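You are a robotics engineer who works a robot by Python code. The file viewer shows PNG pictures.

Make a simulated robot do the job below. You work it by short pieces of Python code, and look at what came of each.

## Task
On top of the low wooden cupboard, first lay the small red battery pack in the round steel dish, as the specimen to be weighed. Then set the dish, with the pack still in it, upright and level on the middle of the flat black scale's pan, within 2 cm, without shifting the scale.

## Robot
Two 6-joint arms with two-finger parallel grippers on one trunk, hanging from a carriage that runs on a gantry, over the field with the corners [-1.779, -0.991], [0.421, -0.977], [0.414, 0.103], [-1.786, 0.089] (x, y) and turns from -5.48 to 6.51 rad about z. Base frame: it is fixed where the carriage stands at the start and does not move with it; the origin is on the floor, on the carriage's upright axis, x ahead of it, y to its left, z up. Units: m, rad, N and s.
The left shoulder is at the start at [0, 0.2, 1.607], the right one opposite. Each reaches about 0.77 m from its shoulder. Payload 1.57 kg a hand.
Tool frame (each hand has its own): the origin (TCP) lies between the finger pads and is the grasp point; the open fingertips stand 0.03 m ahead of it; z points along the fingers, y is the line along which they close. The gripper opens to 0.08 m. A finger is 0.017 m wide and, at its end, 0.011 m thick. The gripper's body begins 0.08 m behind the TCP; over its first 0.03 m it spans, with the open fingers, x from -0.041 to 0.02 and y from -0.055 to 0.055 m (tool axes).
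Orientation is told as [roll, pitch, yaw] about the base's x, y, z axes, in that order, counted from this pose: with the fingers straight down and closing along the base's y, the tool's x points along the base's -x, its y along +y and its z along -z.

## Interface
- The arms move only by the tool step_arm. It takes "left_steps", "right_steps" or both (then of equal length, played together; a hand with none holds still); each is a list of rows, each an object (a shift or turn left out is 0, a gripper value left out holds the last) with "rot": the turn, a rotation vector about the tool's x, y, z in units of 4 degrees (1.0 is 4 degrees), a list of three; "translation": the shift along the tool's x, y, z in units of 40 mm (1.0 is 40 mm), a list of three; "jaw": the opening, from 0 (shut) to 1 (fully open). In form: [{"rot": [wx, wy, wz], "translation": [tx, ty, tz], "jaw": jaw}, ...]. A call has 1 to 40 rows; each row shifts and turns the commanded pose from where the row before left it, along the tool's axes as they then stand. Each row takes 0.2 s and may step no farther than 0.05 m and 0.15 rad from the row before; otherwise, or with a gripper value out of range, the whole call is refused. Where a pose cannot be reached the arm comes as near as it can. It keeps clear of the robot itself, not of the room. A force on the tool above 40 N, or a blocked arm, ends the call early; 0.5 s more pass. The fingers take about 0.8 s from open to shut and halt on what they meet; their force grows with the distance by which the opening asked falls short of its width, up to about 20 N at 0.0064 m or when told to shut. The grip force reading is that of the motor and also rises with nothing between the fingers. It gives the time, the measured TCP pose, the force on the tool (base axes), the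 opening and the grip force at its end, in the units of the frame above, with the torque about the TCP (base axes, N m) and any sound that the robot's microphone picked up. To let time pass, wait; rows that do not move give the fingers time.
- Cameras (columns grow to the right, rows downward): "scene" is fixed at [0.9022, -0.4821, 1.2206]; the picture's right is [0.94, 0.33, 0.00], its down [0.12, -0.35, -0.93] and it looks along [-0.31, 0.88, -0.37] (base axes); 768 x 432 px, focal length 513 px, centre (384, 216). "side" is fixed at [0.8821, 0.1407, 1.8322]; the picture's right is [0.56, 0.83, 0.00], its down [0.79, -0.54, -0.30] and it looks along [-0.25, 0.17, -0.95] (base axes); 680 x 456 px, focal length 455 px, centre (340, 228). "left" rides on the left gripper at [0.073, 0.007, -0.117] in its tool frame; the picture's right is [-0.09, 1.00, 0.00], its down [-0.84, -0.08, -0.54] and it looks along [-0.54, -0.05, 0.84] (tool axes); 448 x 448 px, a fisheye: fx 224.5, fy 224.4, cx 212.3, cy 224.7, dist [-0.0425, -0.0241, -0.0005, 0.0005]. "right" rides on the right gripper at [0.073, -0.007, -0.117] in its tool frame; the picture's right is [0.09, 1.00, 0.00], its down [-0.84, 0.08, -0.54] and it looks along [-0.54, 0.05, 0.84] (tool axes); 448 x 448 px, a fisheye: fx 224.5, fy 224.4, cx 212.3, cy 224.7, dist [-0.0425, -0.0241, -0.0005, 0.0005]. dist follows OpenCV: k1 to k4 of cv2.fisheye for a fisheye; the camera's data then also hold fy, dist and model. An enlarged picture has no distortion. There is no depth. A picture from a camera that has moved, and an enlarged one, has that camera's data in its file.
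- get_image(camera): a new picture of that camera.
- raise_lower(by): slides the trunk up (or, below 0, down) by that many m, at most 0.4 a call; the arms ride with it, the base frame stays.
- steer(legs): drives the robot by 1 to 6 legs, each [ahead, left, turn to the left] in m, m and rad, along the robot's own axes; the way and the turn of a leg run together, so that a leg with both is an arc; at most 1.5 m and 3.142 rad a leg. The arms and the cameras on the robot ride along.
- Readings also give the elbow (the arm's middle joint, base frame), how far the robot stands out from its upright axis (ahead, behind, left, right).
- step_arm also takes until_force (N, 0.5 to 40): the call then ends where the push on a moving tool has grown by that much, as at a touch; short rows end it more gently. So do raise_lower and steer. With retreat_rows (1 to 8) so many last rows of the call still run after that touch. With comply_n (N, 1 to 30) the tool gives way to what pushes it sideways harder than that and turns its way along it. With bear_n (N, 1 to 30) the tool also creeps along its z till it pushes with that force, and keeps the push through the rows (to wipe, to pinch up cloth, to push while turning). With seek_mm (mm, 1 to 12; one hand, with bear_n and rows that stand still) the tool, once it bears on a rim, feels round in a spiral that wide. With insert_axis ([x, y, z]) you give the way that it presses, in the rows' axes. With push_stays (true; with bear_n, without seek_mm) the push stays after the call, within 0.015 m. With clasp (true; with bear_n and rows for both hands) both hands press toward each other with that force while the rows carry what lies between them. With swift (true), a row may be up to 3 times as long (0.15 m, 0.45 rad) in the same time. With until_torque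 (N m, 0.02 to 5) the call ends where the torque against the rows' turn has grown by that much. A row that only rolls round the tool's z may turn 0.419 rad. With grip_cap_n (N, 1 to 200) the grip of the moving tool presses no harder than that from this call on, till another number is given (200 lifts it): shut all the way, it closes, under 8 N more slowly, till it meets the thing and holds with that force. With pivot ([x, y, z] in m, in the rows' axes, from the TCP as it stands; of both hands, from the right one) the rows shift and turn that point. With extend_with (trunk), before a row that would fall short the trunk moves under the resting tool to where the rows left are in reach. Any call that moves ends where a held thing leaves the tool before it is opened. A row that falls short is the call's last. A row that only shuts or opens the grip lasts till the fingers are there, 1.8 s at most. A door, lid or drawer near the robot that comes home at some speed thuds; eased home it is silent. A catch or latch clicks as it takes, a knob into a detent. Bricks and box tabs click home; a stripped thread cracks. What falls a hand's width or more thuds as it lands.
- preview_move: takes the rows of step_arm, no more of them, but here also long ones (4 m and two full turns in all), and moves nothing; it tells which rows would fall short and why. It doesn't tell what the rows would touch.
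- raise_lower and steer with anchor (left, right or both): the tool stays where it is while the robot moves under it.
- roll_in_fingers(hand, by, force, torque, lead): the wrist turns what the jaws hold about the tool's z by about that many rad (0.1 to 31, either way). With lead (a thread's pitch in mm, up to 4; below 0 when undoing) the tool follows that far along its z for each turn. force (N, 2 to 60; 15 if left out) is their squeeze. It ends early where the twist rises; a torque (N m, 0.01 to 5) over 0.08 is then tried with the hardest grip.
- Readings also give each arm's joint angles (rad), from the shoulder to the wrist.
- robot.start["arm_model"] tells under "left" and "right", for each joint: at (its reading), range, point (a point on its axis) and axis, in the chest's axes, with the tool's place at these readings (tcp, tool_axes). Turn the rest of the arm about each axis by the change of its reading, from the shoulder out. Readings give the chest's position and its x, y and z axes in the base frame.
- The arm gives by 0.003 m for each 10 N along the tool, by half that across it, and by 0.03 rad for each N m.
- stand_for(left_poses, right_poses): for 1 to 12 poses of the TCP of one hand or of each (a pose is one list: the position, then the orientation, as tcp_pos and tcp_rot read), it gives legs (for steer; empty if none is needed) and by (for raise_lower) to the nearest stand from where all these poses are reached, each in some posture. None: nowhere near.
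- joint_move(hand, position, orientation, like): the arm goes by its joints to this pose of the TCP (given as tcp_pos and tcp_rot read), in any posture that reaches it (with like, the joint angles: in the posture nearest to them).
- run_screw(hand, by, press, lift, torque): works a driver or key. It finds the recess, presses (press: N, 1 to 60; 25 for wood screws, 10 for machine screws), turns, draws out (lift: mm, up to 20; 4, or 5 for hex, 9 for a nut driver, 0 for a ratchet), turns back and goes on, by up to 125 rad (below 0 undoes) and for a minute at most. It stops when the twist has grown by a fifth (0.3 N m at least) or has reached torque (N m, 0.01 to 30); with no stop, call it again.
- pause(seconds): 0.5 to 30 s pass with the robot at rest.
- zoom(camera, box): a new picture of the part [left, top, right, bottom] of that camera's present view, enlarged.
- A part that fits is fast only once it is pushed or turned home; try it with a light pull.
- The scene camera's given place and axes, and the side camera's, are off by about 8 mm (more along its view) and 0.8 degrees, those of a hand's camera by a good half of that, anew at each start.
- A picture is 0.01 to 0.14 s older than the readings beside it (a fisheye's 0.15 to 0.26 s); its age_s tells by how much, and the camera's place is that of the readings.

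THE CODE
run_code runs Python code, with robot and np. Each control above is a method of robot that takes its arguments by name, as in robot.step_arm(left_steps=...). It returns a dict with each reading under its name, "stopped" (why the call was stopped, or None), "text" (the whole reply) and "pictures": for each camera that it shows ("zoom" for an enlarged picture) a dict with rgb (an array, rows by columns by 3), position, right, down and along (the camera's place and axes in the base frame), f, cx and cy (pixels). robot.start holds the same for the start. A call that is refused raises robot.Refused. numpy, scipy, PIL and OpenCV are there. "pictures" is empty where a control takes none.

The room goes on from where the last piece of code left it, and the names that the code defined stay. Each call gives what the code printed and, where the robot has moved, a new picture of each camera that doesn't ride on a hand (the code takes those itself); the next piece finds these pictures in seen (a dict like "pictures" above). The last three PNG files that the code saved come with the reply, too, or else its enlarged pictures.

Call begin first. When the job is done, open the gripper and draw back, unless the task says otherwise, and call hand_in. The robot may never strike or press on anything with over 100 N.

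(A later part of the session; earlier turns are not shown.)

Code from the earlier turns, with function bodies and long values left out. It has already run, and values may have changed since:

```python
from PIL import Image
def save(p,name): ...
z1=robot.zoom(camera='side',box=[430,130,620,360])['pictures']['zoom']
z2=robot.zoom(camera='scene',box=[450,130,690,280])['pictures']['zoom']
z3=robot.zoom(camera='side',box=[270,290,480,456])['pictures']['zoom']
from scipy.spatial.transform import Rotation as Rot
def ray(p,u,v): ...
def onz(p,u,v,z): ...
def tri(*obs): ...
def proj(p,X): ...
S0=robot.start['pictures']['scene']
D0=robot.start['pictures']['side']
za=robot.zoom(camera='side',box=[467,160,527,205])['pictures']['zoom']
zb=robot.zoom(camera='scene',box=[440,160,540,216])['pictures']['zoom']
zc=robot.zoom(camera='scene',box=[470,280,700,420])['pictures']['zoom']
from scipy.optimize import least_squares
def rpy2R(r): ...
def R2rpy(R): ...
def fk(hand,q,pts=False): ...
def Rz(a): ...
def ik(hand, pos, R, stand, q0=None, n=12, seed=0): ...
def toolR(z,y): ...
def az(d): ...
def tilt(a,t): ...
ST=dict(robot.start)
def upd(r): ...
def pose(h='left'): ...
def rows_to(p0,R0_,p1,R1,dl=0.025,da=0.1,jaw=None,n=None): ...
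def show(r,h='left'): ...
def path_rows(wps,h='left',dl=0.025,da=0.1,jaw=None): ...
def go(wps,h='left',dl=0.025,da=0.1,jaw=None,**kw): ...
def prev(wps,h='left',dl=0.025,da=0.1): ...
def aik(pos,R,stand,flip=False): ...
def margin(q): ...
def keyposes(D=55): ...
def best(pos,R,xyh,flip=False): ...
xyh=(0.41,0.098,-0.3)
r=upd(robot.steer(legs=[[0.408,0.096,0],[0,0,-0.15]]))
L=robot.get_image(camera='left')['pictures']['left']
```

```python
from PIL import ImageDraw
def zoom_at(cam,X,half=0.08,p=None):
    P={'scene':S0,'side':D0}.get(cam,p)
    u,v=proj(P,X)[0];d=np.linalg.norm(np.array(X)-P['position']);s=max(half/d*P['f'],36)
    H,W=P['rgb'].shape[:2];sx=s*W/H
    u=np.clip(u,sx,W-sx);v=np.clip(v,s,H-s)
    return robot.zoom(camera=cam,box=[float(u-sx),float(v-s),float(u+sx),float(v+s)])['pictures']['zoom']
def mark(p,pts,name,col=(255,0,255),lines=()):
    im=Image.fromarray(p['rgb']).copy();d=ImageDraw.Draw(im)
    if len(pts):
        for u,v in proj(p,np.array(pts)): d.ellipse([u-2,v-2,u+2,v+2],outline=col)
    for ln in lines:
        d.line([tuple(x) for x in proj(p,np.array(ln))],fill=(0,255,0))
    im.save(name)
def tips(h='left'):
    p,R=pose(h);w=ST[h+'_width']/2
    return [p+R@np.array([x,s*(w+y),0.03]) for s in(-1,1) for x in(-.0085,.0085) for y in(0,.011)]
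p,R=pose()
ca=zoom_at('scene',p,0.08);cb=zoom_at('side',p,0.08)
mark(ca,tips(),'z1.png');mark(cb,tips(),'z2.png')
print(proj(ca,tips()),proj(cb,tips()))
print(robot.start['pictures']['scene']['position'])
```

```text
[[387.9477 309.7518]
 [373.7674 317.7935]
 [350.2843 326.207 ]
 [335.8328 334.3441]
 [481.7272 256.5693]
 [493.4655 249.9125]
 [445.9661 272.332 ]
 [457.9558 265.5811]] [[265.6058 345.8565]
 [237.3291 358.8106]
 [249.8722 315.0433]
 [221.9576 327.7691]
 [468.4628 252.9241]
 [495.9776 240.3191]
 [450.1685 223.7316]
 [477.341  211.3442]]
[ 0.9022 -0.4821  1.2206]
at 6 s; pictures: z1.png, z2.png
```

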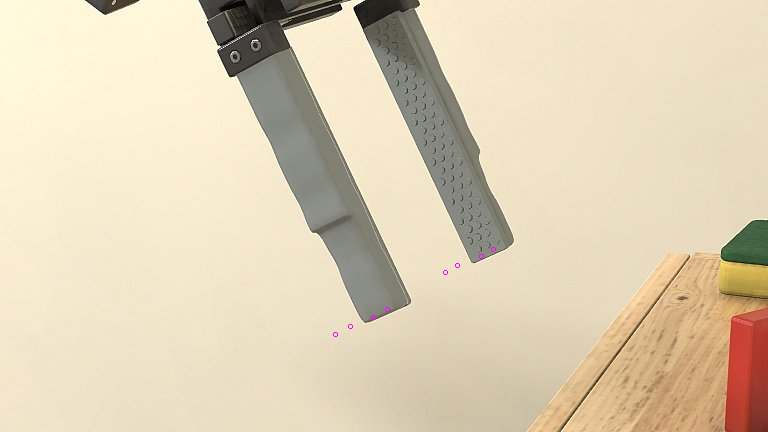

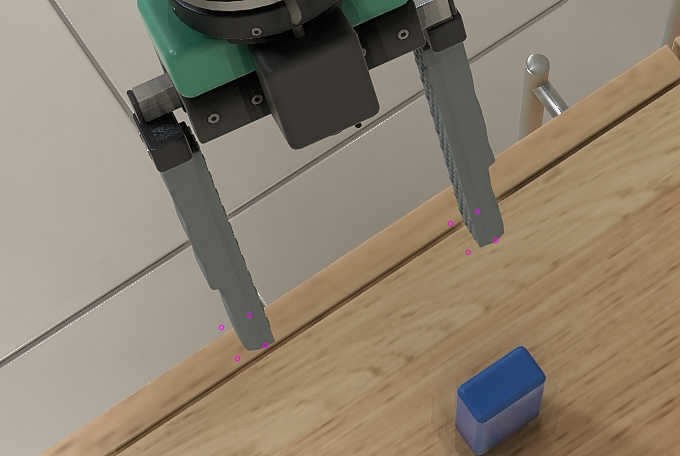

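```python
CAL=[]  # (cam, pic, uv, X)
def tp(x,y,z=0.03,h='left'):
    p,R=pose(h);return p+R@np.array([x,y,z])
CAL+=[('scene',ca,(365,322),tp(.0085,-.049)),('scene',ca,(405,305),tp(-.0085,-.049)),('scene',ca,(472,262),tp(.0085,.04)),('scene',ca,(507,247),tp(-.0085,.04)),
      ('side',cb,(262,347.5),tp(-.0085,-.045)),('side',cb,(493,242.5),tp(-.0085,.045))]
def stand():
    c=ST['chest position'];a=ST['chest axes'];return (c[0],c[1],ST['robot x, y, heading'][2],c[2])
def chk(wps,flip=False,st=None,n=5,start=None):
    p,R=start or pose();st=st or stand()
    for p1,R1 in wps:
        p1=p if p1 is None else np.array(p1,float);R1=R if R1 is None else R1
        rv=Rot.from_matrix(R.T@R1).as_rotvec()
        for s in np.linspace(0,1,n+1)[1:]:
            q=aik(p+(p1-p)*s,R@Rot.from_rotvec(rv*s).as_matrix(),st,flip)
            print(round(s,2),None if q is None else q.round(2),round(float(margin(q)),2))
        p,R=p1,R1
print(aik(*pose(),stand()),ST['left_joint angles'])
st=list(stand());st[3]=1.52
A=([0.82,0.42,1.0],toolR(tilt(20,45),az(110)))
Rroll=A[1]@Rz(np.radians(160))
chk([A,(None,Rroll)],st=st)
```

```text
[-0.0152 -0.4338  0.      1.7326 -0.0136 -0.7981  0.0254] [-0.002, -0.433, 0.0, 1.738, -0.003, -0.806, 0.003]
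0.2 [ 0.15 -0.44  0.    2.07  0.02 -1.07 -0.06] -0.11
0.4 [ 0.27 -0.36  0.    1.97  0.03 -0.99 -0.09] -0.03
0.6 [ 0.36 -0.28  0.    1.85  0.03 -0.9  -0.07] 0.06
0.8 [ 0.42 -0.18  0.    1.71 -0.   -0.8  -0.02] 0.16
1.0 [ 0.46 -0.07  0.    1.54 -0.05 -0.69  0.08] 0.27
0.2 [ 0.46 -0.07  0.    1.54 -0.05 -0.69 -0.48] 0.27
0.4 [ 0.46 -0.07  0.    1.54 -0.05 -0.69 -1.04] 0.27
0.6 [ 0.46 -0.07  0.    1.54 -0.05 -0.69 -1.6 ] 0.27
0.8 [ 0.46 -0.07  0.    1.54 -0.05 -0.69 -2.16] 0.27
1.0 [ 0.46 -0.07  0.    1.54 -0.05 -0.69 -2.72] 0.27
at 6 s; pictures: none, as the robot has not moved
```

```python
go([([0.82,0.42,1.087],A[1])])
go([(None,Rroll)],da=0.14)
r=upd(robot.raise_lower(by=-0.087));show(r)
H1=robot.get_image(camera='left')['pictures']['left'];save(H1,'z1.png')
p,R=pose()
ca=zoom_at('scene',p,0.08);cb=zoom_at('side',p,0.08)
mark(ca,tips(),'z2.png');mark(cb,tips(),'z3.png')
print(proj(ca,tips()),proj(cb,tips()))
```

```text
t 8.8 stop None pos [0.8208, 0.4188, 1.0869] rot [0.001, -0.783, 0.347] F [0.6, -0.1, 0.3] T [-0.02, 0.01, 0.01] w 0.08 g 0.0 q [0.457, -0.066, 0.0, 1.548, -0.049, -0.7, 0.07] chest [0.4078, 0.0966, 1.6069]
   err mm [ 0.8 -1.2 -0.1] deg [-0.0087  0.143  -0.0779]
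t 13.3 stop None pos [0.8195, 0.4203, 1.0883] rot [0.327, 0.73, -2.317] F [-0.7, 0.3, 0.5] T [0.0, -0.01, 0.03] w 0.08 g 0.0 q [0.457, -0.066, 0.0, 1.543, -0.054, -0.689, -2.719] chest [0.4078, 0.0966, 1.6069]
   err mm [-1.3  1.5  1.4] deg [ 0.2096 -0.0455  0.1066]
t 14.9 stop None pos [0.8217, 0.4209, 1.0006] rot [0.329, 0.73, -2.316] F [0.1, -0.1, -1.1] T [-0.01, 0.01, 0.0] w 0.08 g 0.1 q [0.457, -0.066, 0.0, 1.532, -0.054, -0.681, -2.717] chest [0.4074, 0.0958, 1.5207]
[[368.554  288.2046]
 [354.476  287.5942]
 [397.3762 254.6895]
 [383.0011 254.4497]
 [481.2347 293.0902]
 [498.3055 293.8303]
 [512.4177 256.6091]
 [529.8435 256.8998]] [[382.7661 185.6312]
 [389.7413 160.854 ]
 [426.1748 182.4832]
 [432.97   157.4095]
 [329.332  375.4391]
 [321.5904 402.9386]
 [374.0848 374.6934]
 [366.5327 402.5601]]
at 15 s; pictures: scene, side, z1.png, z2.png, z3.png
```

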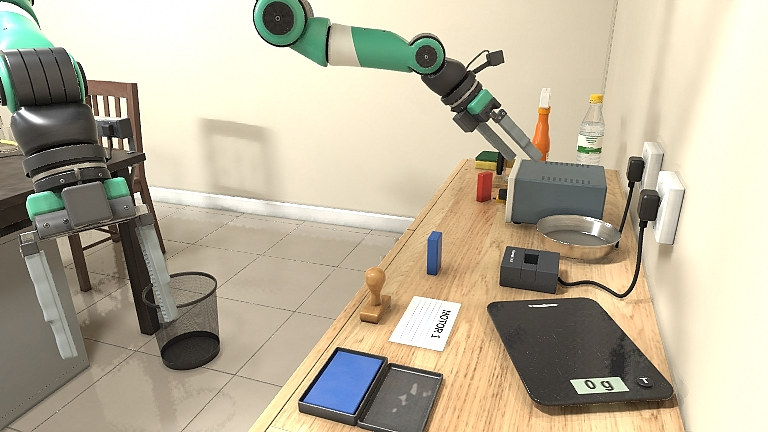

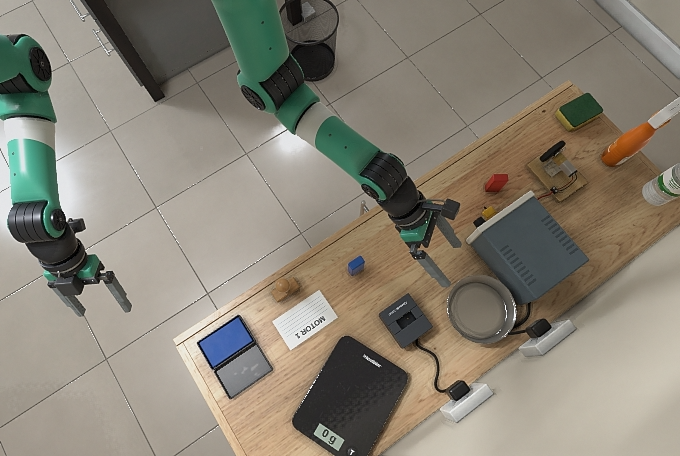

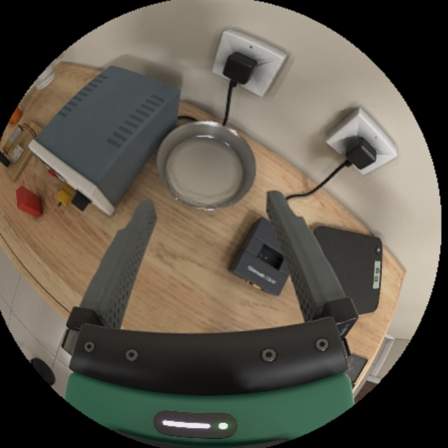

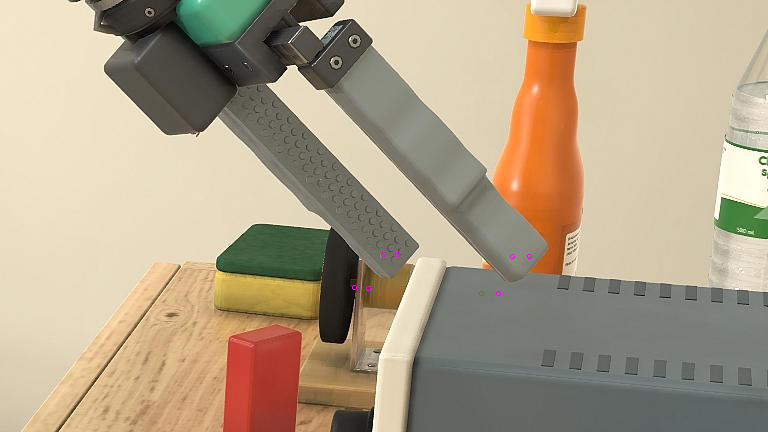

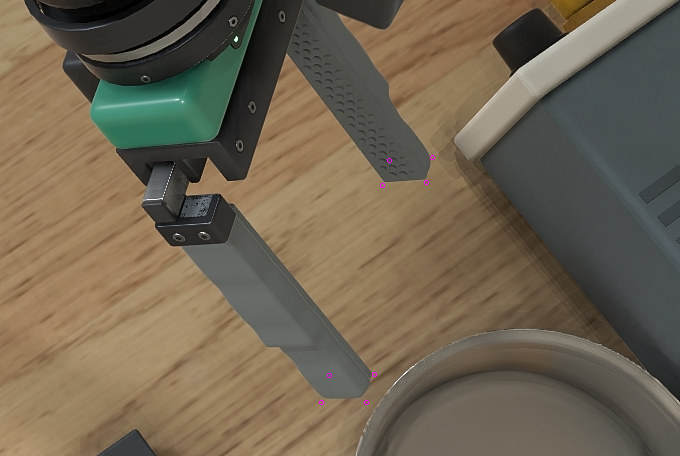

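```python
CAL+=[('scene',ca,(391,277),tp(-.0085,-.04)),('scene',ca,(420,246),tp(.0085,-.04)),('scene',ca,(516,283),tp(-.0085,.049)),('scene',ca,(549,245),tp(.0085,.049)),
      ('side',cb,(405,181),tp(0,-.04)),('side',cb,(344,398),tp(0,.049))]
dH=robot.zoom(camera='left',box=[140,100,272,232])['pictures']['zoom']
dS=zoom_at('scene',[0.95,0.466,0.83],0.06);dD=zoom_at('side',[0.95,0.466,0.83],0.09)
save(dH,'z1.png');save(dS,'z2.png');save(dD,'z3.png')
print({a:b for a,b in dH.items() if a!='rgb'},dH['rgb'].shape)
```

```text
{'position': array([0.7837, 0.4249, 1.1329]), 'right': array([ 0.4984, -0.8484,  0.1783]), 'down': array([-0.8275, -0.5269, -0.1939]), 'along': array([ 0.2584, -0.0509, -0.9647]), 'f': 638.7, 'cx': 247.0, 'cy': 426.1, 'age_s': 0.192} (448, 448, 3)
at 15 s; pictures: z1.png, z2.png, z3.png
```

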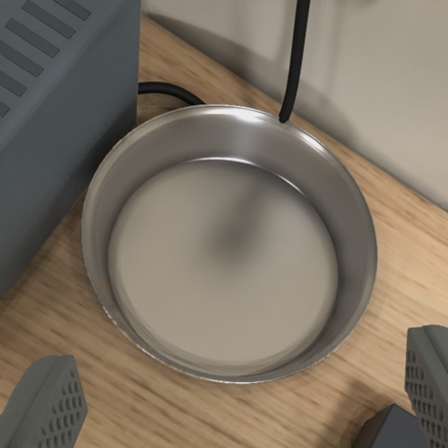

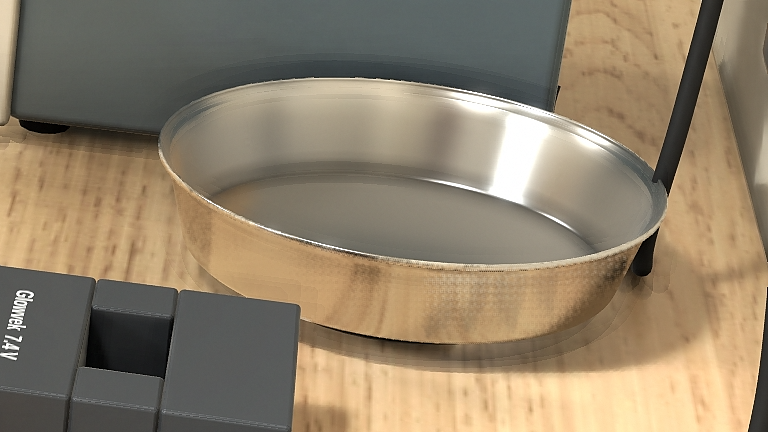

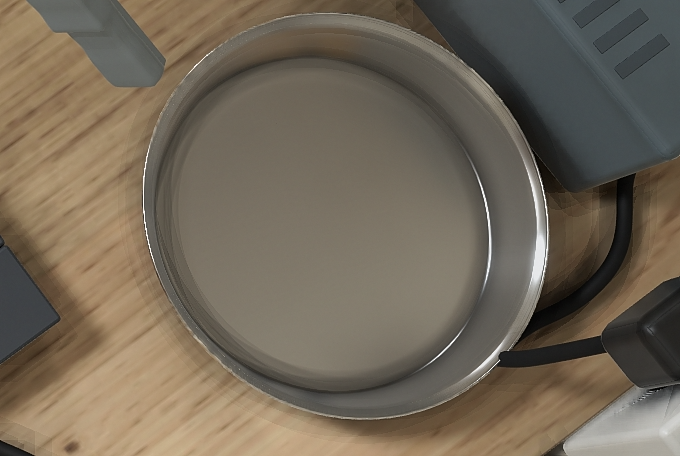

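```python
hA=robot.zoom(camera='left',box=[0,130,130,260])['pictures']['zoom']
hB=robot.zoom(camera='left',box=[220,200,330,310])['pictures']['zoom']
hC=robot.zoom(camera='left',box=[300,210,410,320])['pictures']['zoom']
save(hA,'z1.png');save(hB,'z2.png');save(hC,'z3.png')
```

```text
at 15 s; pictures: z1.png, z2.png, z3.png
```

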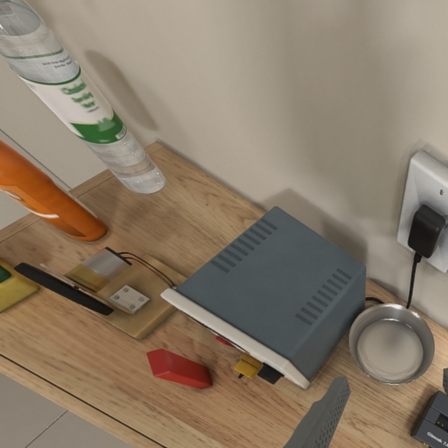

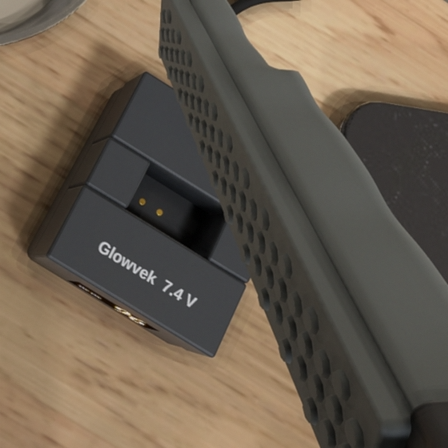

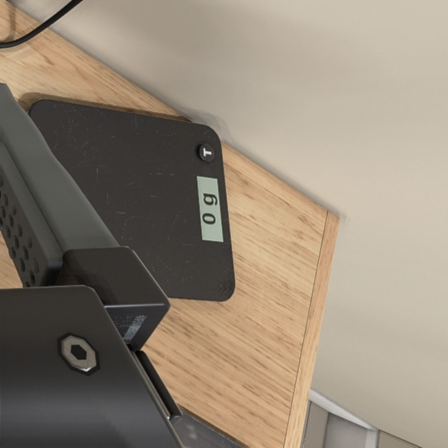

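```python
def corr(p,cam,c):
    dR=Rot.from_rotvec(c[3:]).as_matrix()
    B=np.stack([p['right'],p['down'],p['along']],1);B2=B@dR
    q=dict(p);q['position']=np.array(p['position'])+B@c[:3];q['right'],q['down'],q['along']=B2.T;return q
CI={'scene':0,'side':1,'left':2}
PTS={}
for i,(a,b) in enumerate([((303,144),(292,106)),((311,211),(330,117)),((455,208),(405,97)),((448,143),(368,87)),((222,323),(320,326)),((215,260),(280,315)),((360,323),(392,306))]):
    PTS['pack%d'%i]=[('side',za,a),('scene',zb,b)]
for i,(a,b,c) in enumerate(zip([(188,367),(257,411),(240,441),(172,397),(277,444)],[(337,307),(489,299),(521,342),(364,352),(567,310)],[(202,240),(197,176),(217,178),(223,242),(207,152)])):
    PTS['disp%d'%i]=[('side',z3,a),('scene',zc,b),('left',hC,c)]
PTS['G']=[('side',z3,(423,39)),('scene',dS,(27,295)),('left',hB,(104,249))]
PTS['V']=[('side',z3,(383,65)),('scene',dS,(10,355)),('left',hB,(191,302))]
PTS['chb']=[('side',z3,(499,101)),('scene',dS,(300,305)),('left',hB,(146,72))]
PTS['psu']=[('side',z1,(500,257)),('scene',z2,(482,104)),('left',hA,(277,208))]
PTS['card0']=[('side',z3,(107,165)),('scene',S0,(442,351))]
PTS['card1']=[('side',z3,(238,74)),('scene',S0,(461,303))]
PTS['card2']=[('side',z3,(58,86)),('scene',S0,(389,341))]
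RIM=[('left',dH,[(82,230),(100,165),(140,125),(215,103),(300,128),(355,180),(378,255),(360,320),(300,370),(235,383),(170,367),(110,315)]),
('scene',dS,[(159,145),(200,100),(330,77),(450,88),(570,120),(667,200),(620,246),(500,268),(380,260),(250,228)]),
('side',dD,[(143,205),(165,110),(230,38),(330,13),(430,40),(510,115),(549,230),(525,330),(460,393),(370,419),(270,398),(180,320)])]
def rerr(p,uv,X):
    o,d=ray(p,*uv);v=X-o;return v-d*(v@d)
def bundle():
    global CC,XP,DISH,ZT
    names=list(PTS);X0=[tri(*[(p,*uv) for c,p,uv in PTS[n]])[0] for n in names]
    x0=np.r_[np.zeros(18),0.95,0.466,0.846,0.074,0.806,np.ravel(X0)]
    def f(x):
        C=x[:18].reshape(3,6);D=x[18:22];X=x[23:].reshape(-1,3);res=[]
        for i,s in enumerate((1,1,.6)): res+=list(C[i,:3]/(0.006*s))+list(C[i,3:]/(0.01*s))
        cc=lambda c,p:corr(p,c,C[CI[c]])
        for c,p,uv,Xk in CAL: res+=list(rerr(cc(c,p),uv,Xk)/0.0025)
        for n,Xn in zip(names,X):
            for c,p,uv in PTS[n]: res+=list(rerr(cc(c,p),uv,Xn)/0.0015)
            if n.startswith('card'): res.append((Xn[2]-x[22])/0.001)
            if n in('pack4','pack5','pack6'): res.append((Xn[2]-0.0005-x[22])/0.001)
        for c,p,uvs in RIM:
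            q=cc(c,p)
            for uv in uvs: res.append((np.linalg.norm(onz(q,*uv,D[2])[:2]-D[:2])-D[3])/0.0015)
        return np.array(res)
    s=least_squares(f,x0,loss='soft_l1',x_scale=0.01)
    CC=s.x[:18].reshape(3,6);DISH=s.x[18:22];ZT=s.x[22];XP=dict(zip(names,s.x[23:].reshape(-1,3)))
    print('rms',np.sqrt(np.mean(s.fun**2)),'max',np.abs(s.fun).max());print(CC);print('dish',DISH,'ZT',ZT)
    for n in names: print(n,XP[n],[round(1000*float(np.linalg.norm(rerr(C_(c,p),uv,XP[n]))),1) for c,p,uv in PTS[n]])
    for c,p,uv,Xk in CAL: print(c,1000*rerr(C_(c,p),uv,Xk))
def C_(c,p): return corr(p,c,CC[CI[c]])
bundle()
```

```text
rms 0.34310592754473923 max 2.1554623122683747
[[-0.003   0.0017 -0.0053 -0.0021 -0.0081  0.0043]
 [-0.0016 -0.0005 -0.0032 -0.001  -0.0007  0.0032]
 [ 0.002  -0.0041  0.0033  0.0033 -0.0039 -0.0018]]
dish [0.9461 0.4651 0.8409 0.0748] ZT 0.8006891299651834
pack0 [0.7211 0.6769 0.8678] [0.1, 0.1]
pack1 [0.7346 0.6674 0.8683] [0.3, 0.3]
pack2 [0.7528 0.6947 0.8686] [0.0, 0.0]
pack3 [0.7398 0.7044 0.8678] [0.2, 0.2]
pack4 [0.7353 0.6673 0.8012] [0.2, 0.2]
pack5 [0.7215 0.6763 0.8009] [0.3, 0.9]
pack6 [0.7537 0.6947 0.801 ] [0.3, 0.6]
disp0 [0.9411 0.0458 0.8179] [0.6, 0.5, 0.7]
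disp1 [0.9959 0.0707 0.818 ] [0.4, 0.3, 0.3]
disp2 [1.0058 0.0489 0.8178] [0.5, 0.3, 0.6]
disp3 [0.9513 0.024  0.8175] [0.8, 0.3, 0.5]
disp4 [1.0228 0.0704 0.8204] [0.8, 0.4, 0.6]
G [0.8441 0.335  0.8392] [1.3, 0.5, 1.2]
V [0.8436 0.2951 0.8399] [0.8, 0.4, 0.8]
chb [0.9175 0.3545 0.8389] [0.2, 0.4, 0.2]
psu [0.991  0.6958 0.9044] [0.4, 1.3, 1.2]
card0 [0.7815 0.0731 0.8009] [0.4, 0.6]
card1 [0.7811 0.2003 0.8011] [0.5, 1.1]
card2 [0.7066 0.0731 0.8006] [0.3, 0.3]
scene [-0.45   -0.417  -0.8159]
scene [-1.2137 -0.6764 -0.9259]
scene [-0.9245 -0.4825 -0.7653]
scene [-0.7282 -0.313  -0.4279]
side [ 0.5863 -1.279  -0.2527]
side [-0.2376 -2.513  -0.4342]
scene [0.8897 0.1415 0.2194]
scene [0.6591 0.348  1.1366]
scene [1.3615 0.259  0.7363]
scene [0.8464 0.1128 0.3331]
side [0.6861 0.9702 0.309 ]
side [0.1374 2.4774 0.7233]
at 15 s; pictures: none, as the robot has not moved
```

```python
def rad(c,p,uv,z): X=onz(C_(c,p),*uv,z);return round(float(np.linalg.norm(X[:2]-DISH[:2])),4)
print('floor',[rad('left',dH,uv,0.804) for uv in [(215,159),(280,178),(338,255),(108,255),(140,185)]],[rad('side',dD,uv,0.804) for uv in [(491,230),(470,160),(450,345),(310,58),(390,80)]],[rad('scene',dS,uv,0.804) for uv in [(420,180),(500,198),(570,230),(300,175)]])
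print('outer bottom',[rad('scene',dS,uv,0.802) for uv in [(450,344),(340,331),(560,330)]])
cs=C_('scene',z2);cd=C_('side',z1);ch=C_('left',hA)
print('psu top near back',tri((cs,490,165),(ch,366,267)),'front near top',tri((cs,211,137),(ch,303,378)),onz(cd,270,212,0.907), 'front far',tri((cd,388,121),(ch,163,293)))
print('psu side bottom',onz(C_('scene',dS),20,120,0.806),onz(C_('scene',dS),160,135,0.806))
print('xt60',tri((C_('scene',zb),407,295),(cd,293,153)),'knob',tri((C_('scene',zb),452,230),(cd,271,184)),'red',tri((cd,345,147),(ch,220,339)))
print('board',onz(cd,376,70,0.81),onz(cd,440,143,0.81))
sD=zoom_at('side',[0.94,0.127,0.818],0.15);sS=zoom_at('scene',[0.94,0.127,0.818],0.08)
save(sD,'z1.png');save(sS,'z2.png')
```

```text
floor [0.0682, 0.0681, 0.0674, 0.0637, 0.067] [0.0665, 0.066, 0.0646, 0.0644, 0.065] [0.0818, 0.0811, 0.0763, 0.0789]
outer bottom [0.0461, 0.0464, 0.0535]
psu top near back (array([0.9913, 0.5499, 0.9021]), [0.00045395862079190504, 0.00045395862079188867]) front near top (array([0.8086, 0.5171, 0.914 ]), [0.0009369200543368783, 0.0009369200543368351]) [0.815  0.5258 0.907 ] front far (array([0.8074, 0.7003, 0.9071]), [0.00020347473520082184, 0.00020347473520059532])
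psu side bottom [0.8209 0.5532 0.806 ] [0.8686 0.5546 0.806 ]
xt60 (array([0.767 , 0.6276, 0.8281]), [0.0010096806520542559, 0.0010096806520543602]) knob (array([0.7862, 0.5624, 0.8713]), [0.0013983758420881202, 0.0013983758420881751]) red (array([0.7988, 0.6753, 0.843 ]), [0.000525957336432017, 0.0005259573364322404])
board [0.7394 0.7925 0.81  ] [0.8567 0.7918 0.81  ]
at 15 s; pictures: z1.png, z2.png
```

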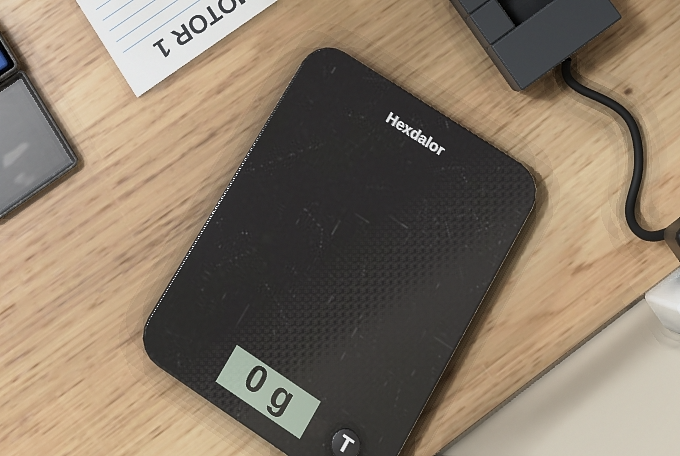

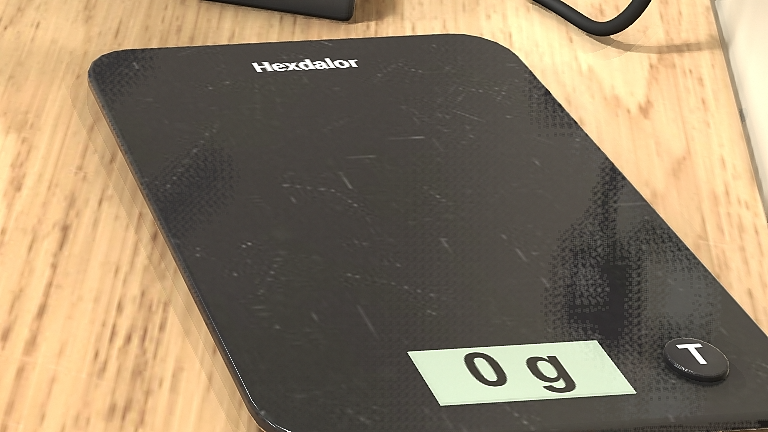

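```python
ZS=0.818
cd=C_('side',sD);cs=C_('scene',sS);cz_=C_('scene',zc);ch=C_('left',hC)
Ed={'l':[onz(cd,300,62,ZS),onz(cd,148,320,ZS),onz(cs,92,85,ZS),onz(cs,245,400,ZS),onz(ch,180,299,ZS),onz(ch,215,301,ZS)],
'r':[onz(cd,533,208,ZS),onz(cd,404,448,ZS),onz(cs,530,66,ZS),onz(cs,760,325,ZS),onz(ch,70,102,ZS),onz(ch,190,123,ZS)],
't':[onz(cd,345,53,ZS),onz(cd,520,163,ZS),onz(cs,130,50,ZS),onz(cs,440,35,ZS)],
'b':[onz(cd,160,366,ZS),onz(cd,285,449,ZS),onz(cz_,280,384,ZS),onz(cz_,620,367,ZS),onz(ch,223,160,ZS),onz(ch,234,280,ZS)]}
def f(x):
    u=np.array([np.cos(x[2]),np.sin(x[2])]);v=np.array([-u[1],u[0]]);o=[]
    for k,(a,s,h) in {'l':(u,-1,x[3]),'r':(u,1,x[3]),'t':(v,1,x[4]),'b':(v,-1,x[4])}.items():
        o+=[(P[:2]-x[:2])@a-s*h for P in Ed[k]]
    return np.array(o)
s=least_squares(f,[0.94,0.127,0.43,0.08,0.11]);SC=s.x;print(SC,s.fun*1000)
PK=np.mean([XP['pack%d'%i] for i in range(4)],0);print(PK)
print('T rel',XP['disp4'][:2]-SC[:2],np.linalg.norm(XP['disp4'][:2]-SC[:2]))
xyh=stand()[:3]
for t in (40,45):
  for dz in (0,0.05,0.1):
    for sg in (1,-1):
      R=toolR(tilt(-34,t),sg*az(56))
      if R[2,0]<0: print(t,dz,sg,best(np.array([*PK[:2],0.842+dz])-0.03*tilt(-34,t),R,xyh,True))
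```

```text
[0.9387 0.1247 0.4173 0.0845 0.1082] [-0.8195  1.0963 -0.8329 -1.5453  0.6769  1.4245  0.3798  1.2172  0.0696
 -0.1497 -0.1126 -1.4043  1.2716  1.5852 -1.5555 -1.3013  0.5762  1.7958
 -2.7777 -4.7774  1.6223  3.5609]
[0.737  0.6858 0.8681]
T rel [ 0.0841 -0.0543] 0.10009450283679285
40 0 1 (1.13, 1.21, 1.2, 0.25, array([ 1.4 ,  1.02,  0.  ,  0.55, -2.46,  1.74,  1.36]))
40 0.05 1 (1.18, 1.26, 1.25, 0.25, array([ 1.4 ,  1.02,  0.  ,  0.55, -2.46,  1.74,  1.36]))
40 0.1 1 (1.23, 1.31, 1.3, 0.25, array([ 1.4 ,  1.02,  0.  ,  0.55, -2.46,  1.74,  1.36]))
45 0 1 (1.11, 1.18, 1.17, 0.21, array([ 1.43,  1.05,  0.  ,  0.55, -2.37,  1.8 ,  1.37]))
45 0.05 1 (1.16, 1.23, 1.22, 0.21, array([ 1.43,  1.05,  0.  ,  0.55, -2.37,  1.8 ,  1.37]))
45 0.1 1 (1.21, 1.28, 1.27, 0.21, array([ 1.43,  1.05,  0.  ,  0.55, -2.37,  1.8 ,  1.37]))
at 15 s; pictures: none, as the robot has not moved
```

```python
r=upd(robot.raise_lower(by=0.09));show(r)
TP=43
Rp=toolR(tilt(-34,TP),az(56));zp=Rp[:,2]
tipP=np.array([*PK[:2],0.843])+0.002*az(-34)
Pp=tipP-0.03*zp
st=stand();CZP=1.18
Ppre=Pp+np.array([0,0,st[3]-CZP])
qpre=aik(Ppre,Rp,st,True);print(Pp,Ppre,qpre)
def jpath(qa,qb,st,n=10):
    Rc=Rz(st[2]);c=np.array([st[0],st[1],st[3]])
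    for s in np.linspace(0,1,n+1):
        T,Rt=fk('left',np.array(qa)+(np.array(qb)-np.array(qa))*s);print(round(s,1),Rc@T+c,Rc@Rt[:,2])
jpath(ST['left_joint angles'],qpre,st)
```

```text
t 16.5 stop None pos [0.8207, 0.4199, 1.0904] rot [0.327, 0.73, -2.316] F [0.5, -0.5, -0.5] T [0.0, -0.01, -0.01] w 0.08 g 0.1 q [0.457, -0.066, 0.0, 1.541, -0.054, -0.688, -2.719] chest [0.4059, 0.0965, 1.6105]
[0.7217 0.6962 0.8649] [0.7217 0.6962 1.2954] [ 1.4145  1.0286  0.      0.5867 -2.4049  1.7941  1.393 ]
0.0 [0.8201 0.4206 1.0918] [ 0.6664  0.2427 -0.705 ]
0.1 [0.8631 0.5018 1.1488] [ 0.7542  0.4476 -0.4805]
0.2 [0.8932 0.5628 1.2151] [ 0.8082  0.5418 -0.2308]
0.3 [0.9148 0.6019 1.2779] [ 0.8528  0.522  -0.0125]
0.4 [0.9304 0.6231 1.326 ] [0.9028 0.4113 0.1257]
0.5 [0.9392 0.6339 1.3527] [0.9561 0.2493 0.1541]
0.6 [0.9368 0.6423 1.3568] [0.9947 0.0774 0.0682]
0.7 [0.9171 0.6536 1.3429] [ 0.9912 -0.0739 -0.1101]
0.8 [0.8748 0.6689 1.3202] [ 0.921  -0.1933 -0.3382]
0.9 [0.8084 0.6851 1.3007] [ 0.7746 -0.289  -0.5626]
1.0 [0.7217 0.6962 1.2955] [ 0.5654 -0.3813 -0.7314]
at 17 s; pictures: scene, side
```

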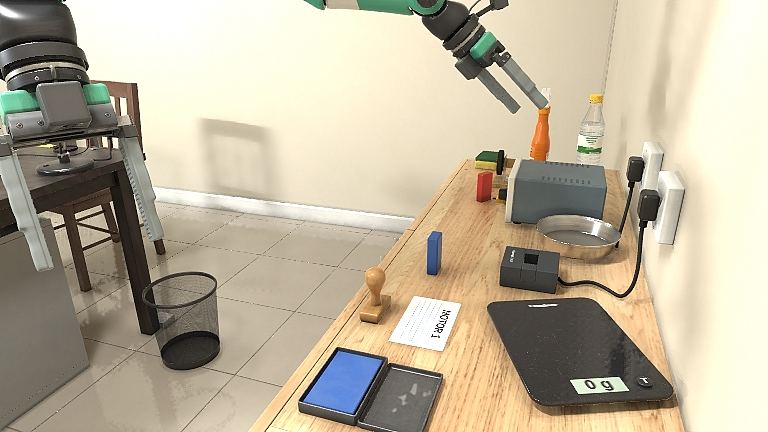

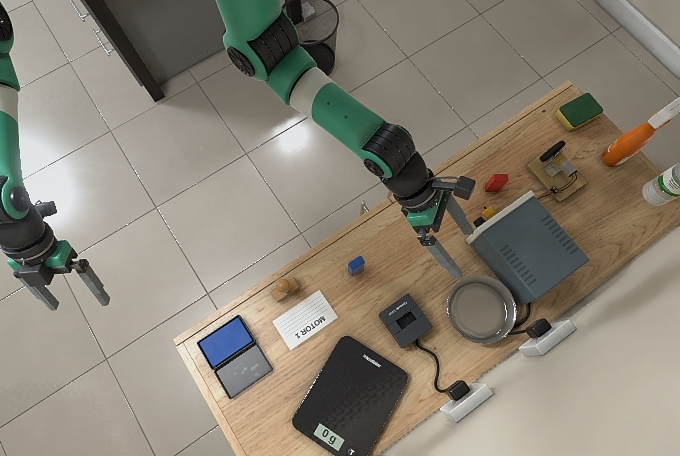

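```python
def jgo(q,h='left'):
    st=stand();Rc=Rz(st[2]);c=np.array([st[0],st[1],st[3]])
    T,Rt=fk(h,np.array(q));T=Rc@T+c;Rt=Rc@Rt
    r=upd(robot.joint_move(hand=h,position=T.tolist(),orientation=R2rpy(Rt).tolist(),like=list(map(float,q))));show(r,h);return r
jgo([1.2,0.1,0,1.5,0,-0.6,0.0])
r=upd(robot.joint_move(hand='left',position=Ppre.tolist(),orientation=R2rpy(Rp).tolist(),like=qpre.tolist()));show(r)
```

```text
t 19.9 stop None pos [0.6824, 0.7159, 1.1652] rot [0.003, -1.001, 1.043] F [0.5, 1.3, -0.1] T [0.0, 0.01, -0.02] w 0.08 g 0.1 q [1.203, 0.099, 0.0, 1.506, 0.007, -0.607, -0.009] chest [0.4059, 0.0965, 1.6103]
t 23.4 stop None pos [0.7205, 0.6965, 1.2943] rot [-0.003, -0.75, -0.593] F [0.2, -1.4, -0.4] T [-0.02, 0.01, 0.01] w 0.08 g 0.0 q [1.415, 1.044, 0.0, 0.557, -2.405, 1.787, 1.381] chest [0.4059, 0.0965, 1.6103]
at 23 s; pictures: scene, side
```

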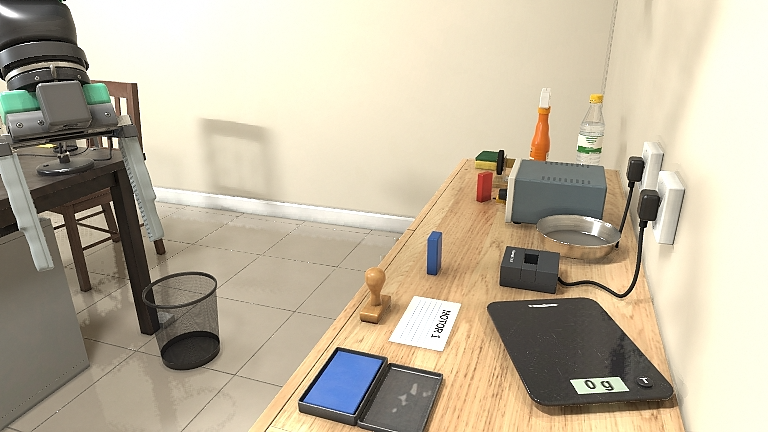

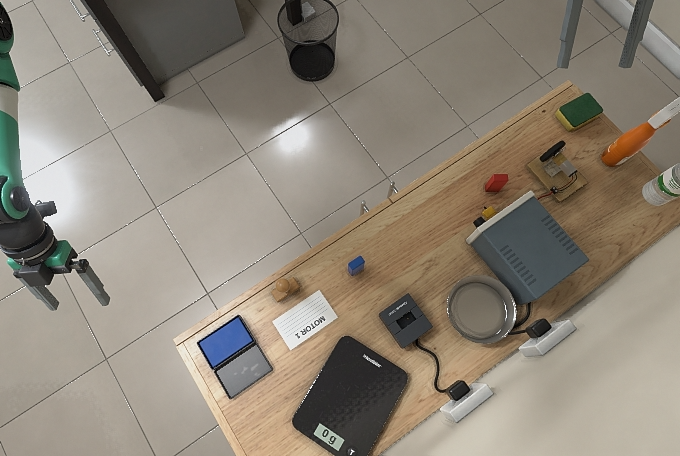

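```python
print(np.array(tips('right')))
r=upd(robot.raise_lower(by=-0.2));show(r)
r=upd(robot.raise_lower(by=-0.15));show(r);show(r,'right')
H2=robot.get_image(camera='left')['pictures']['left'];save(H2,'z1.png')
p,R=pose()
ca=zoom_at('scene',p+[0.01,0,-0.06],0.1);cb=zoom_at('side',p+[0.01,0,-0.05],0.08)
PKc=[XP['pack%d'%i] for i in range(7)]
mark(C_('scene',ca),tips()+PKc,'z2.png');mark(C_('side',cb),tips()+PKc,'z3.png')
```

```text
[[ 0.5145 -0.2224  1.0259]
 [ 0.5092 -0.2321  1.0259]
 [ 0.5011 -0.215   1.0186]
 [ 0.4958 -0.2246  1.0185]
 [ 0.5533 -0.1523  1.0263]
 [ 0.5586 -0.1427  1.0263]
 [ 0.5399 -0.1449  1.0189]
 [ 0.5452 -0.1352  1.019 ]]
t 26.3 stop None pos [0.7202, 0.6956, 1.0958] rot [-0.003, -0.754, -0.596] F [-0.1, 0.3, 0.2] T [0.01, -0.01, -0.01] w 0.08 g 0.0 q [1.417, 1.049, 0.0, 0.545, -2.407, 1.784, 1.375] chest [0.4055, 0.0955, 1.4109]
t 28.8 stop None pos [0.7214, 0.6954, 0.9457] rot [0.0, -0.751, -0.595] F [0.2, 0.1, -0.1] T [0.0, 0.04, -0.01] w 0.08 g 0.1 q [1.415, 1.037, 0.0, 0.572, -2.405, 1.792, 1.388] chest [0.4068, 0.096, 1.2603]
t 28.8 stop None pos [0.5145, -0.1775, 0.7014] rot [0.005, -0.446, -0.507] F [0.1, 0.8, 0.4] T [-0.01, -0.02, 0.01] w 0.0801 g 0.0 q [0.34, -0.649, 0.0, 1.953, -0.003, -0.857, 0.012] chest [0.4068, 0.096, 1.2603]
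at 29 s; pictures: scene, side, z1.png, z2.png, z3.png
```

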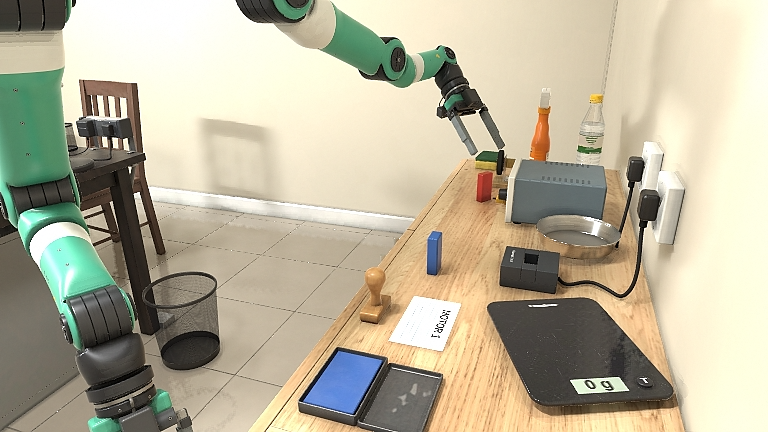

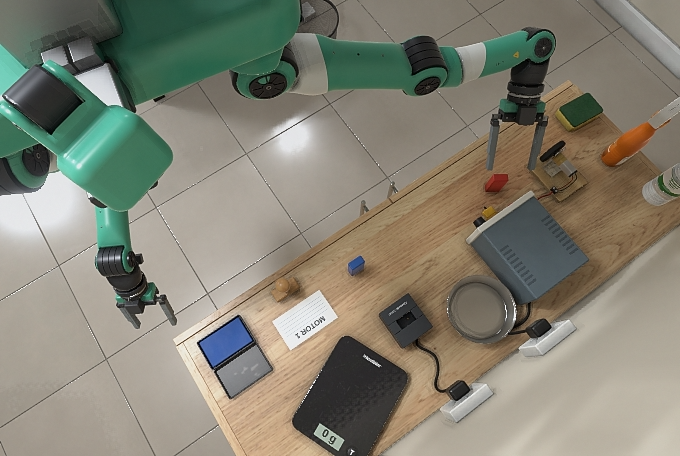

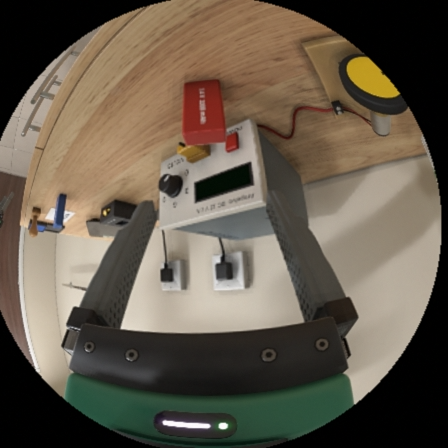

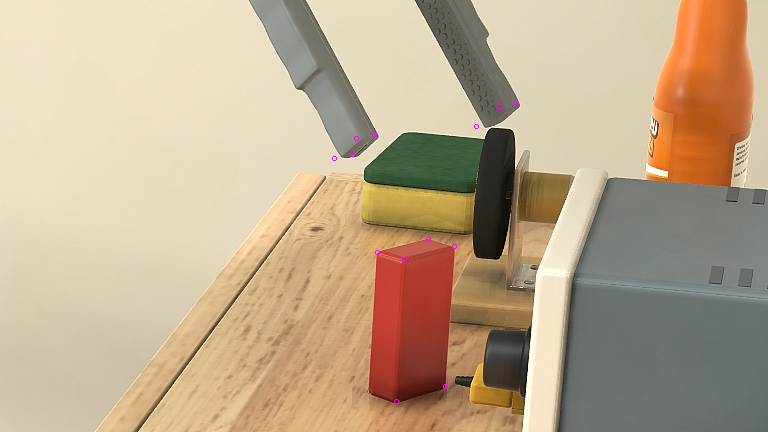

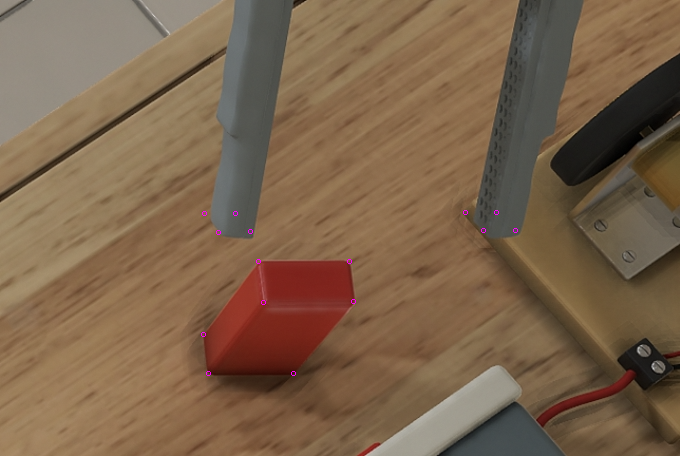

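```python
OFF=np.array([-0.0022,-0.0005,0])
tipP=np.array([*PK[:2],0.837])+0.0005*az(-34)+OFF
Pp=tipP-0.03*zp
p,R=pose()
go([([Pp[0],Pp[1],p[2]-0.01],Rp)],jaw=0.78,dl=0.003)
p,R=pose()
r=upd(robot.raise_lower(by=float(Pp[2]-p[2]),until_force=4));show(r);print(Pp)
H3=robot.get_image(camera='left')['pictures']['left'];mark(C_('left',H3),tips()+PKc,'z1.png')
p,R=pose()
ca=zoom_at('scene',tipP,0.06);cb=zoom_at('side',tipP+[0,0,0.02],0.06)
mark(C_('scene',ca),tips(),'z2.png');mark(C_('side',cb),tips(),'z3.png')
```

```text
t 29.9 stop None pos [0.7192, 0.6966, 0.9354] rot [0.0, -0.752, -0.593] F [-0.3, -0.6, -0.4] T [-0.01, -0.03, 0.0] w 0.0621 g 0.0 q [1.422, 1.058, 0.0, 0.483, -2.416, 1.747, 1.335] chest [0.4068, 0.096, 1.2603]
   err mm [ 0.9076  0.0899 -0.3   ] deg [-0.0483 -0.0717  0.0236]
t 35.2 stop None pos [0.7185, 0.6967, 0.8588] rot [0.0, -0.752, -0.595] F [-0.4, -0.3, -0.2] T [0.02, 0.01, 0.0] w 0.0621 g 0.0 q [1.422, 1.052, 0.0, 0.499, -2.414, 1.752, 1.342] chest [0.407, 0.0959, 1.1833]
[0.7183 0.6965 0.8589]
at 35 s; pictures: scene, side, z1.png, z2.png, z3.png
```

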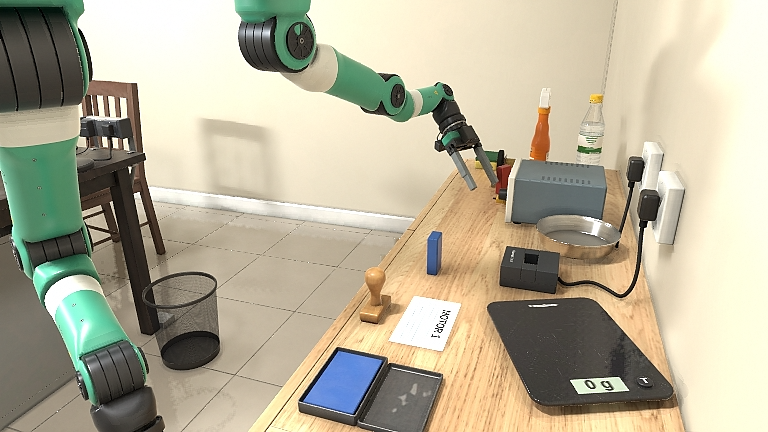

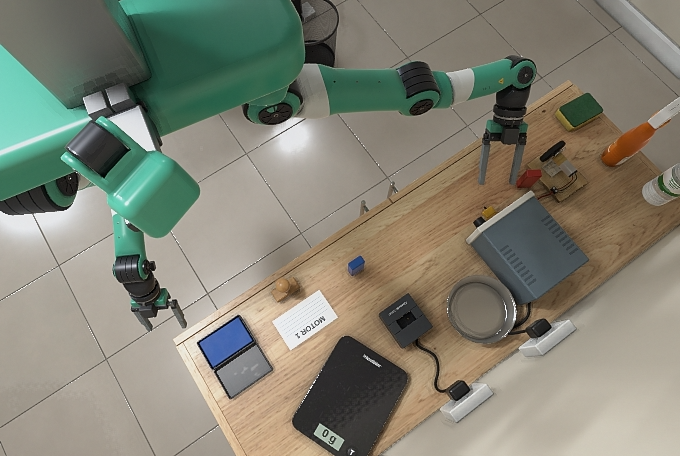

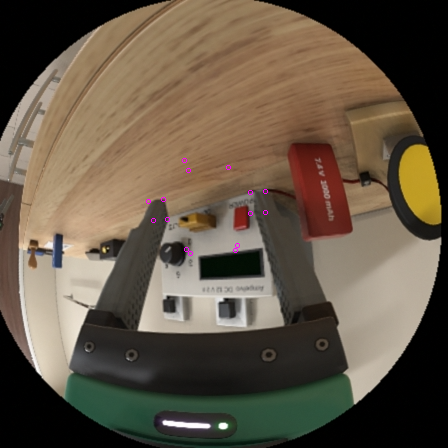

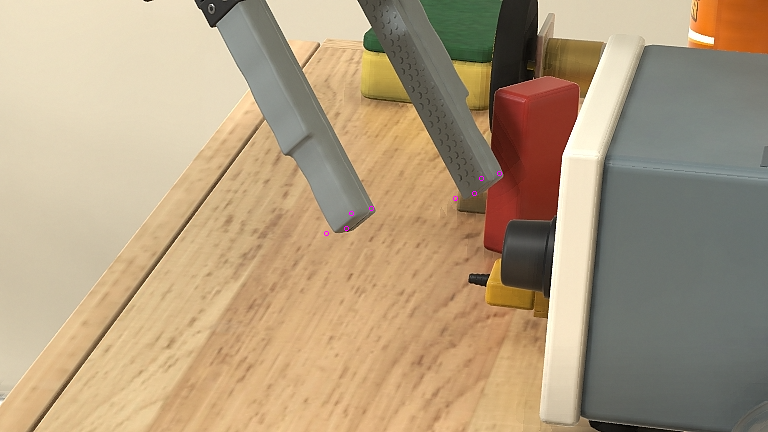

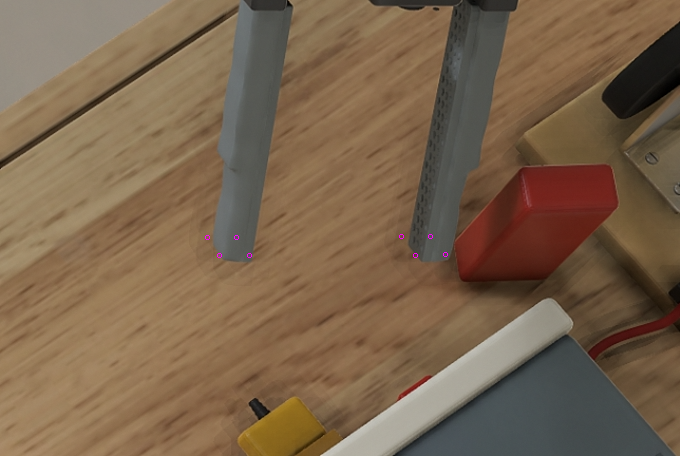

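```python
print(r['text'])
Xg=np.array([0.775,0.745,0.84])
pa=zoom_at('side',Xg,0.06);pb=zoom_at('scene',Xg,0.06)
pc=robot.zoom(camera='left',box=[260,120,390,250])['pictures']['zoom']
save(pa,'z1.png');save(pb,'z2.png');save(pc,'z3.png')
```

```text
time: 35.2
left_tcp_pos: [0.7185, 0.6967, 0.8588]
left_tcp_rot: [0.0, -0.752, -0.595]
left_contact_force: [-0.4, -0.3, -0.2]
left_wrist_torque: [0.02, 0.01, 0.0]
left_width: 0.0621
left_gripper_force: 0.0
left_joint angles: [1.422, 1.052, 0.0, 0.499, -2.414, 1.752, 1.342]
left_elbow: [0.5226, 0.5615, 1.0605]
right_tcp_pos: [0.5148, -0.178, 0.6237]
right_tcp_rot: [0.005, -0.446, -0.507]
right_contact_force: [-0.3, -0.3, -0.7]
right_wrist_torque: [-0.01, -0.01, 0.0]
right_width: 0.0801
right_gripper_force: 0.0
right_joint angles: [0.335, -0.651, 0.0, 1.953, -0.005, -0.855, 0.019]
right_elbow: [0.2365, -0.0286, 0.92]
trunk travel left (down, up): [-0.182, 0.454]
robot x, y, heading: [0.4077, 0.0942, -0.156]
stands out: [0.29, 0.215, 0.754, 0.307]
chest position: [0.407, 0.0959, 1.1833]
chest axes: [[0.988, -0.1544, 0.0], [0.1544, 0.988, 0.0001], [0.0, -0.0001, 1.0]]
at 35 s; pictures: z1.png, z2.png, z3.png
```

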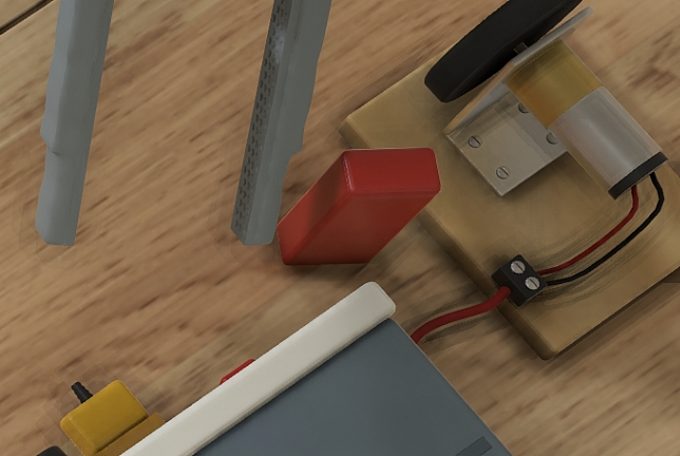

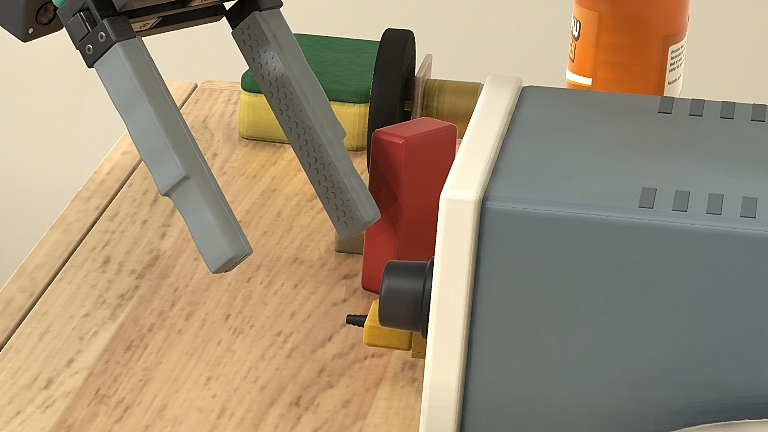

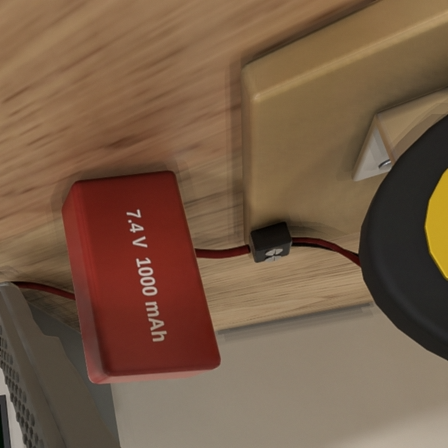

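```python
A_,B_,H_=C_('side',pa),C_('scene',pb),C_('left',pc)
N=[tri((A_,342,151),(B_,373,133),(H_,105,382)),tri((A_,348,194),(B_,404,142),(H_,90,378)),tri((A_,440,191),(B_,457,126)),tri((A_,433,149),(B_,423,117),(H_,221,364))]
for n in N: print(n)
print('bottom',tri((A_,279,222),(H_,74,182)),onz(A_,283,263,0.801),onz(A_,367,262,0.801),onz(H_,175,171,0.801),onz(H_,74,182,0.801))
top=np.array([onz(A_,*uv,0.868) for uv in [(342,151),(348,194),(440,191),(433,149)]]);print(top)
PK2=top.mean(0);d=(top[2]+top[3]-top[0]-top[1]);AZ2=np.degrees(np.arctan2(d[1],d[0]));print(PK2,AZ2,PK2-PK)
print('board corner',tri((A_,342,120),(H_,252,98)),'wheel',tri((A_,440,95),(B_,385,100)),onz(A_,440,98,0.86),onz(A_,580,0,0.86),'psu corner',tri((A_,373,283),(B_,490,77)))
for hd in (-0.156,-0.3):
  for t in (25,30,35,40,43):
    R=toolR(tilt(AZ2-90,t),az(AZ2))
    print(hd,t,best(np.array([*PK2[:2],0.84])-0.03*R[:,2],R,(0.411,0.1,hd),True))
```

```text
(array([0.7565, 0.7475, 0.8687]), [0.0007342562014089459, 0.0014225510856446543, 0.0019662517241713614])
(array([0.77  , 0.74  , 0.8662]), [0.001159106468424557, 0.0005030003655620333, 0.0009219832939093447])
(array([0.7881, 0.7661, 0.8679]), [0.0002231697137384925, 0.0002231697137384233])
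(array([0.7735, 0.7771, 0.8672]), [0.0013103324298869394, 0.0007219732576465432, 0.001086652088531747])
bottom (array([0.7562, 0.75  , 0.7993]), [0.00011106576982583148, 0.00011106576982587414]) [0.7703 0.7389 0.801 ] [0.7884 0.766  0.801 ] [0.7719 0.7788 0.801 ] [0.7538 0.7507 0.801 ]
[[0.7561 0.7471 0.868 ]
 [0.7703 0.7375 0.868 ]
 [0.7883 0.766  0.868 ]
 [0.7743 0.7752 0.868 ]]
[0.7722 0.7565 0.868 ] 57.32709025315333 [ 0.0352  0.0706 -0.0001]
board corner (array([0.7385, 0.7959, 0.8077]), [0.0017931342333925525, 0.001793134233392563]) wheel (array([0.7574, 0.7909, 0.8694]), [0.0021812497469440185, 0.002181249746944134]) [0.7593 0.7966 0.86  ] [0.7586 0.8673 0.86  ] psu corner (array([0.8049, 0.6979, 0.9076]), [0.00014126148915570756, 0.00014126148915567227])
-0.156 25 None
-0.156 30 None
-0.156 35 None
-0.156 40 None
-0.156 43 None
-0.3 25 None
-0.3 30 None
-0.3 35 None
-0.3 40 None
-0.3 43 None
at 35 s; pictures: none, as the robot has not moved
```

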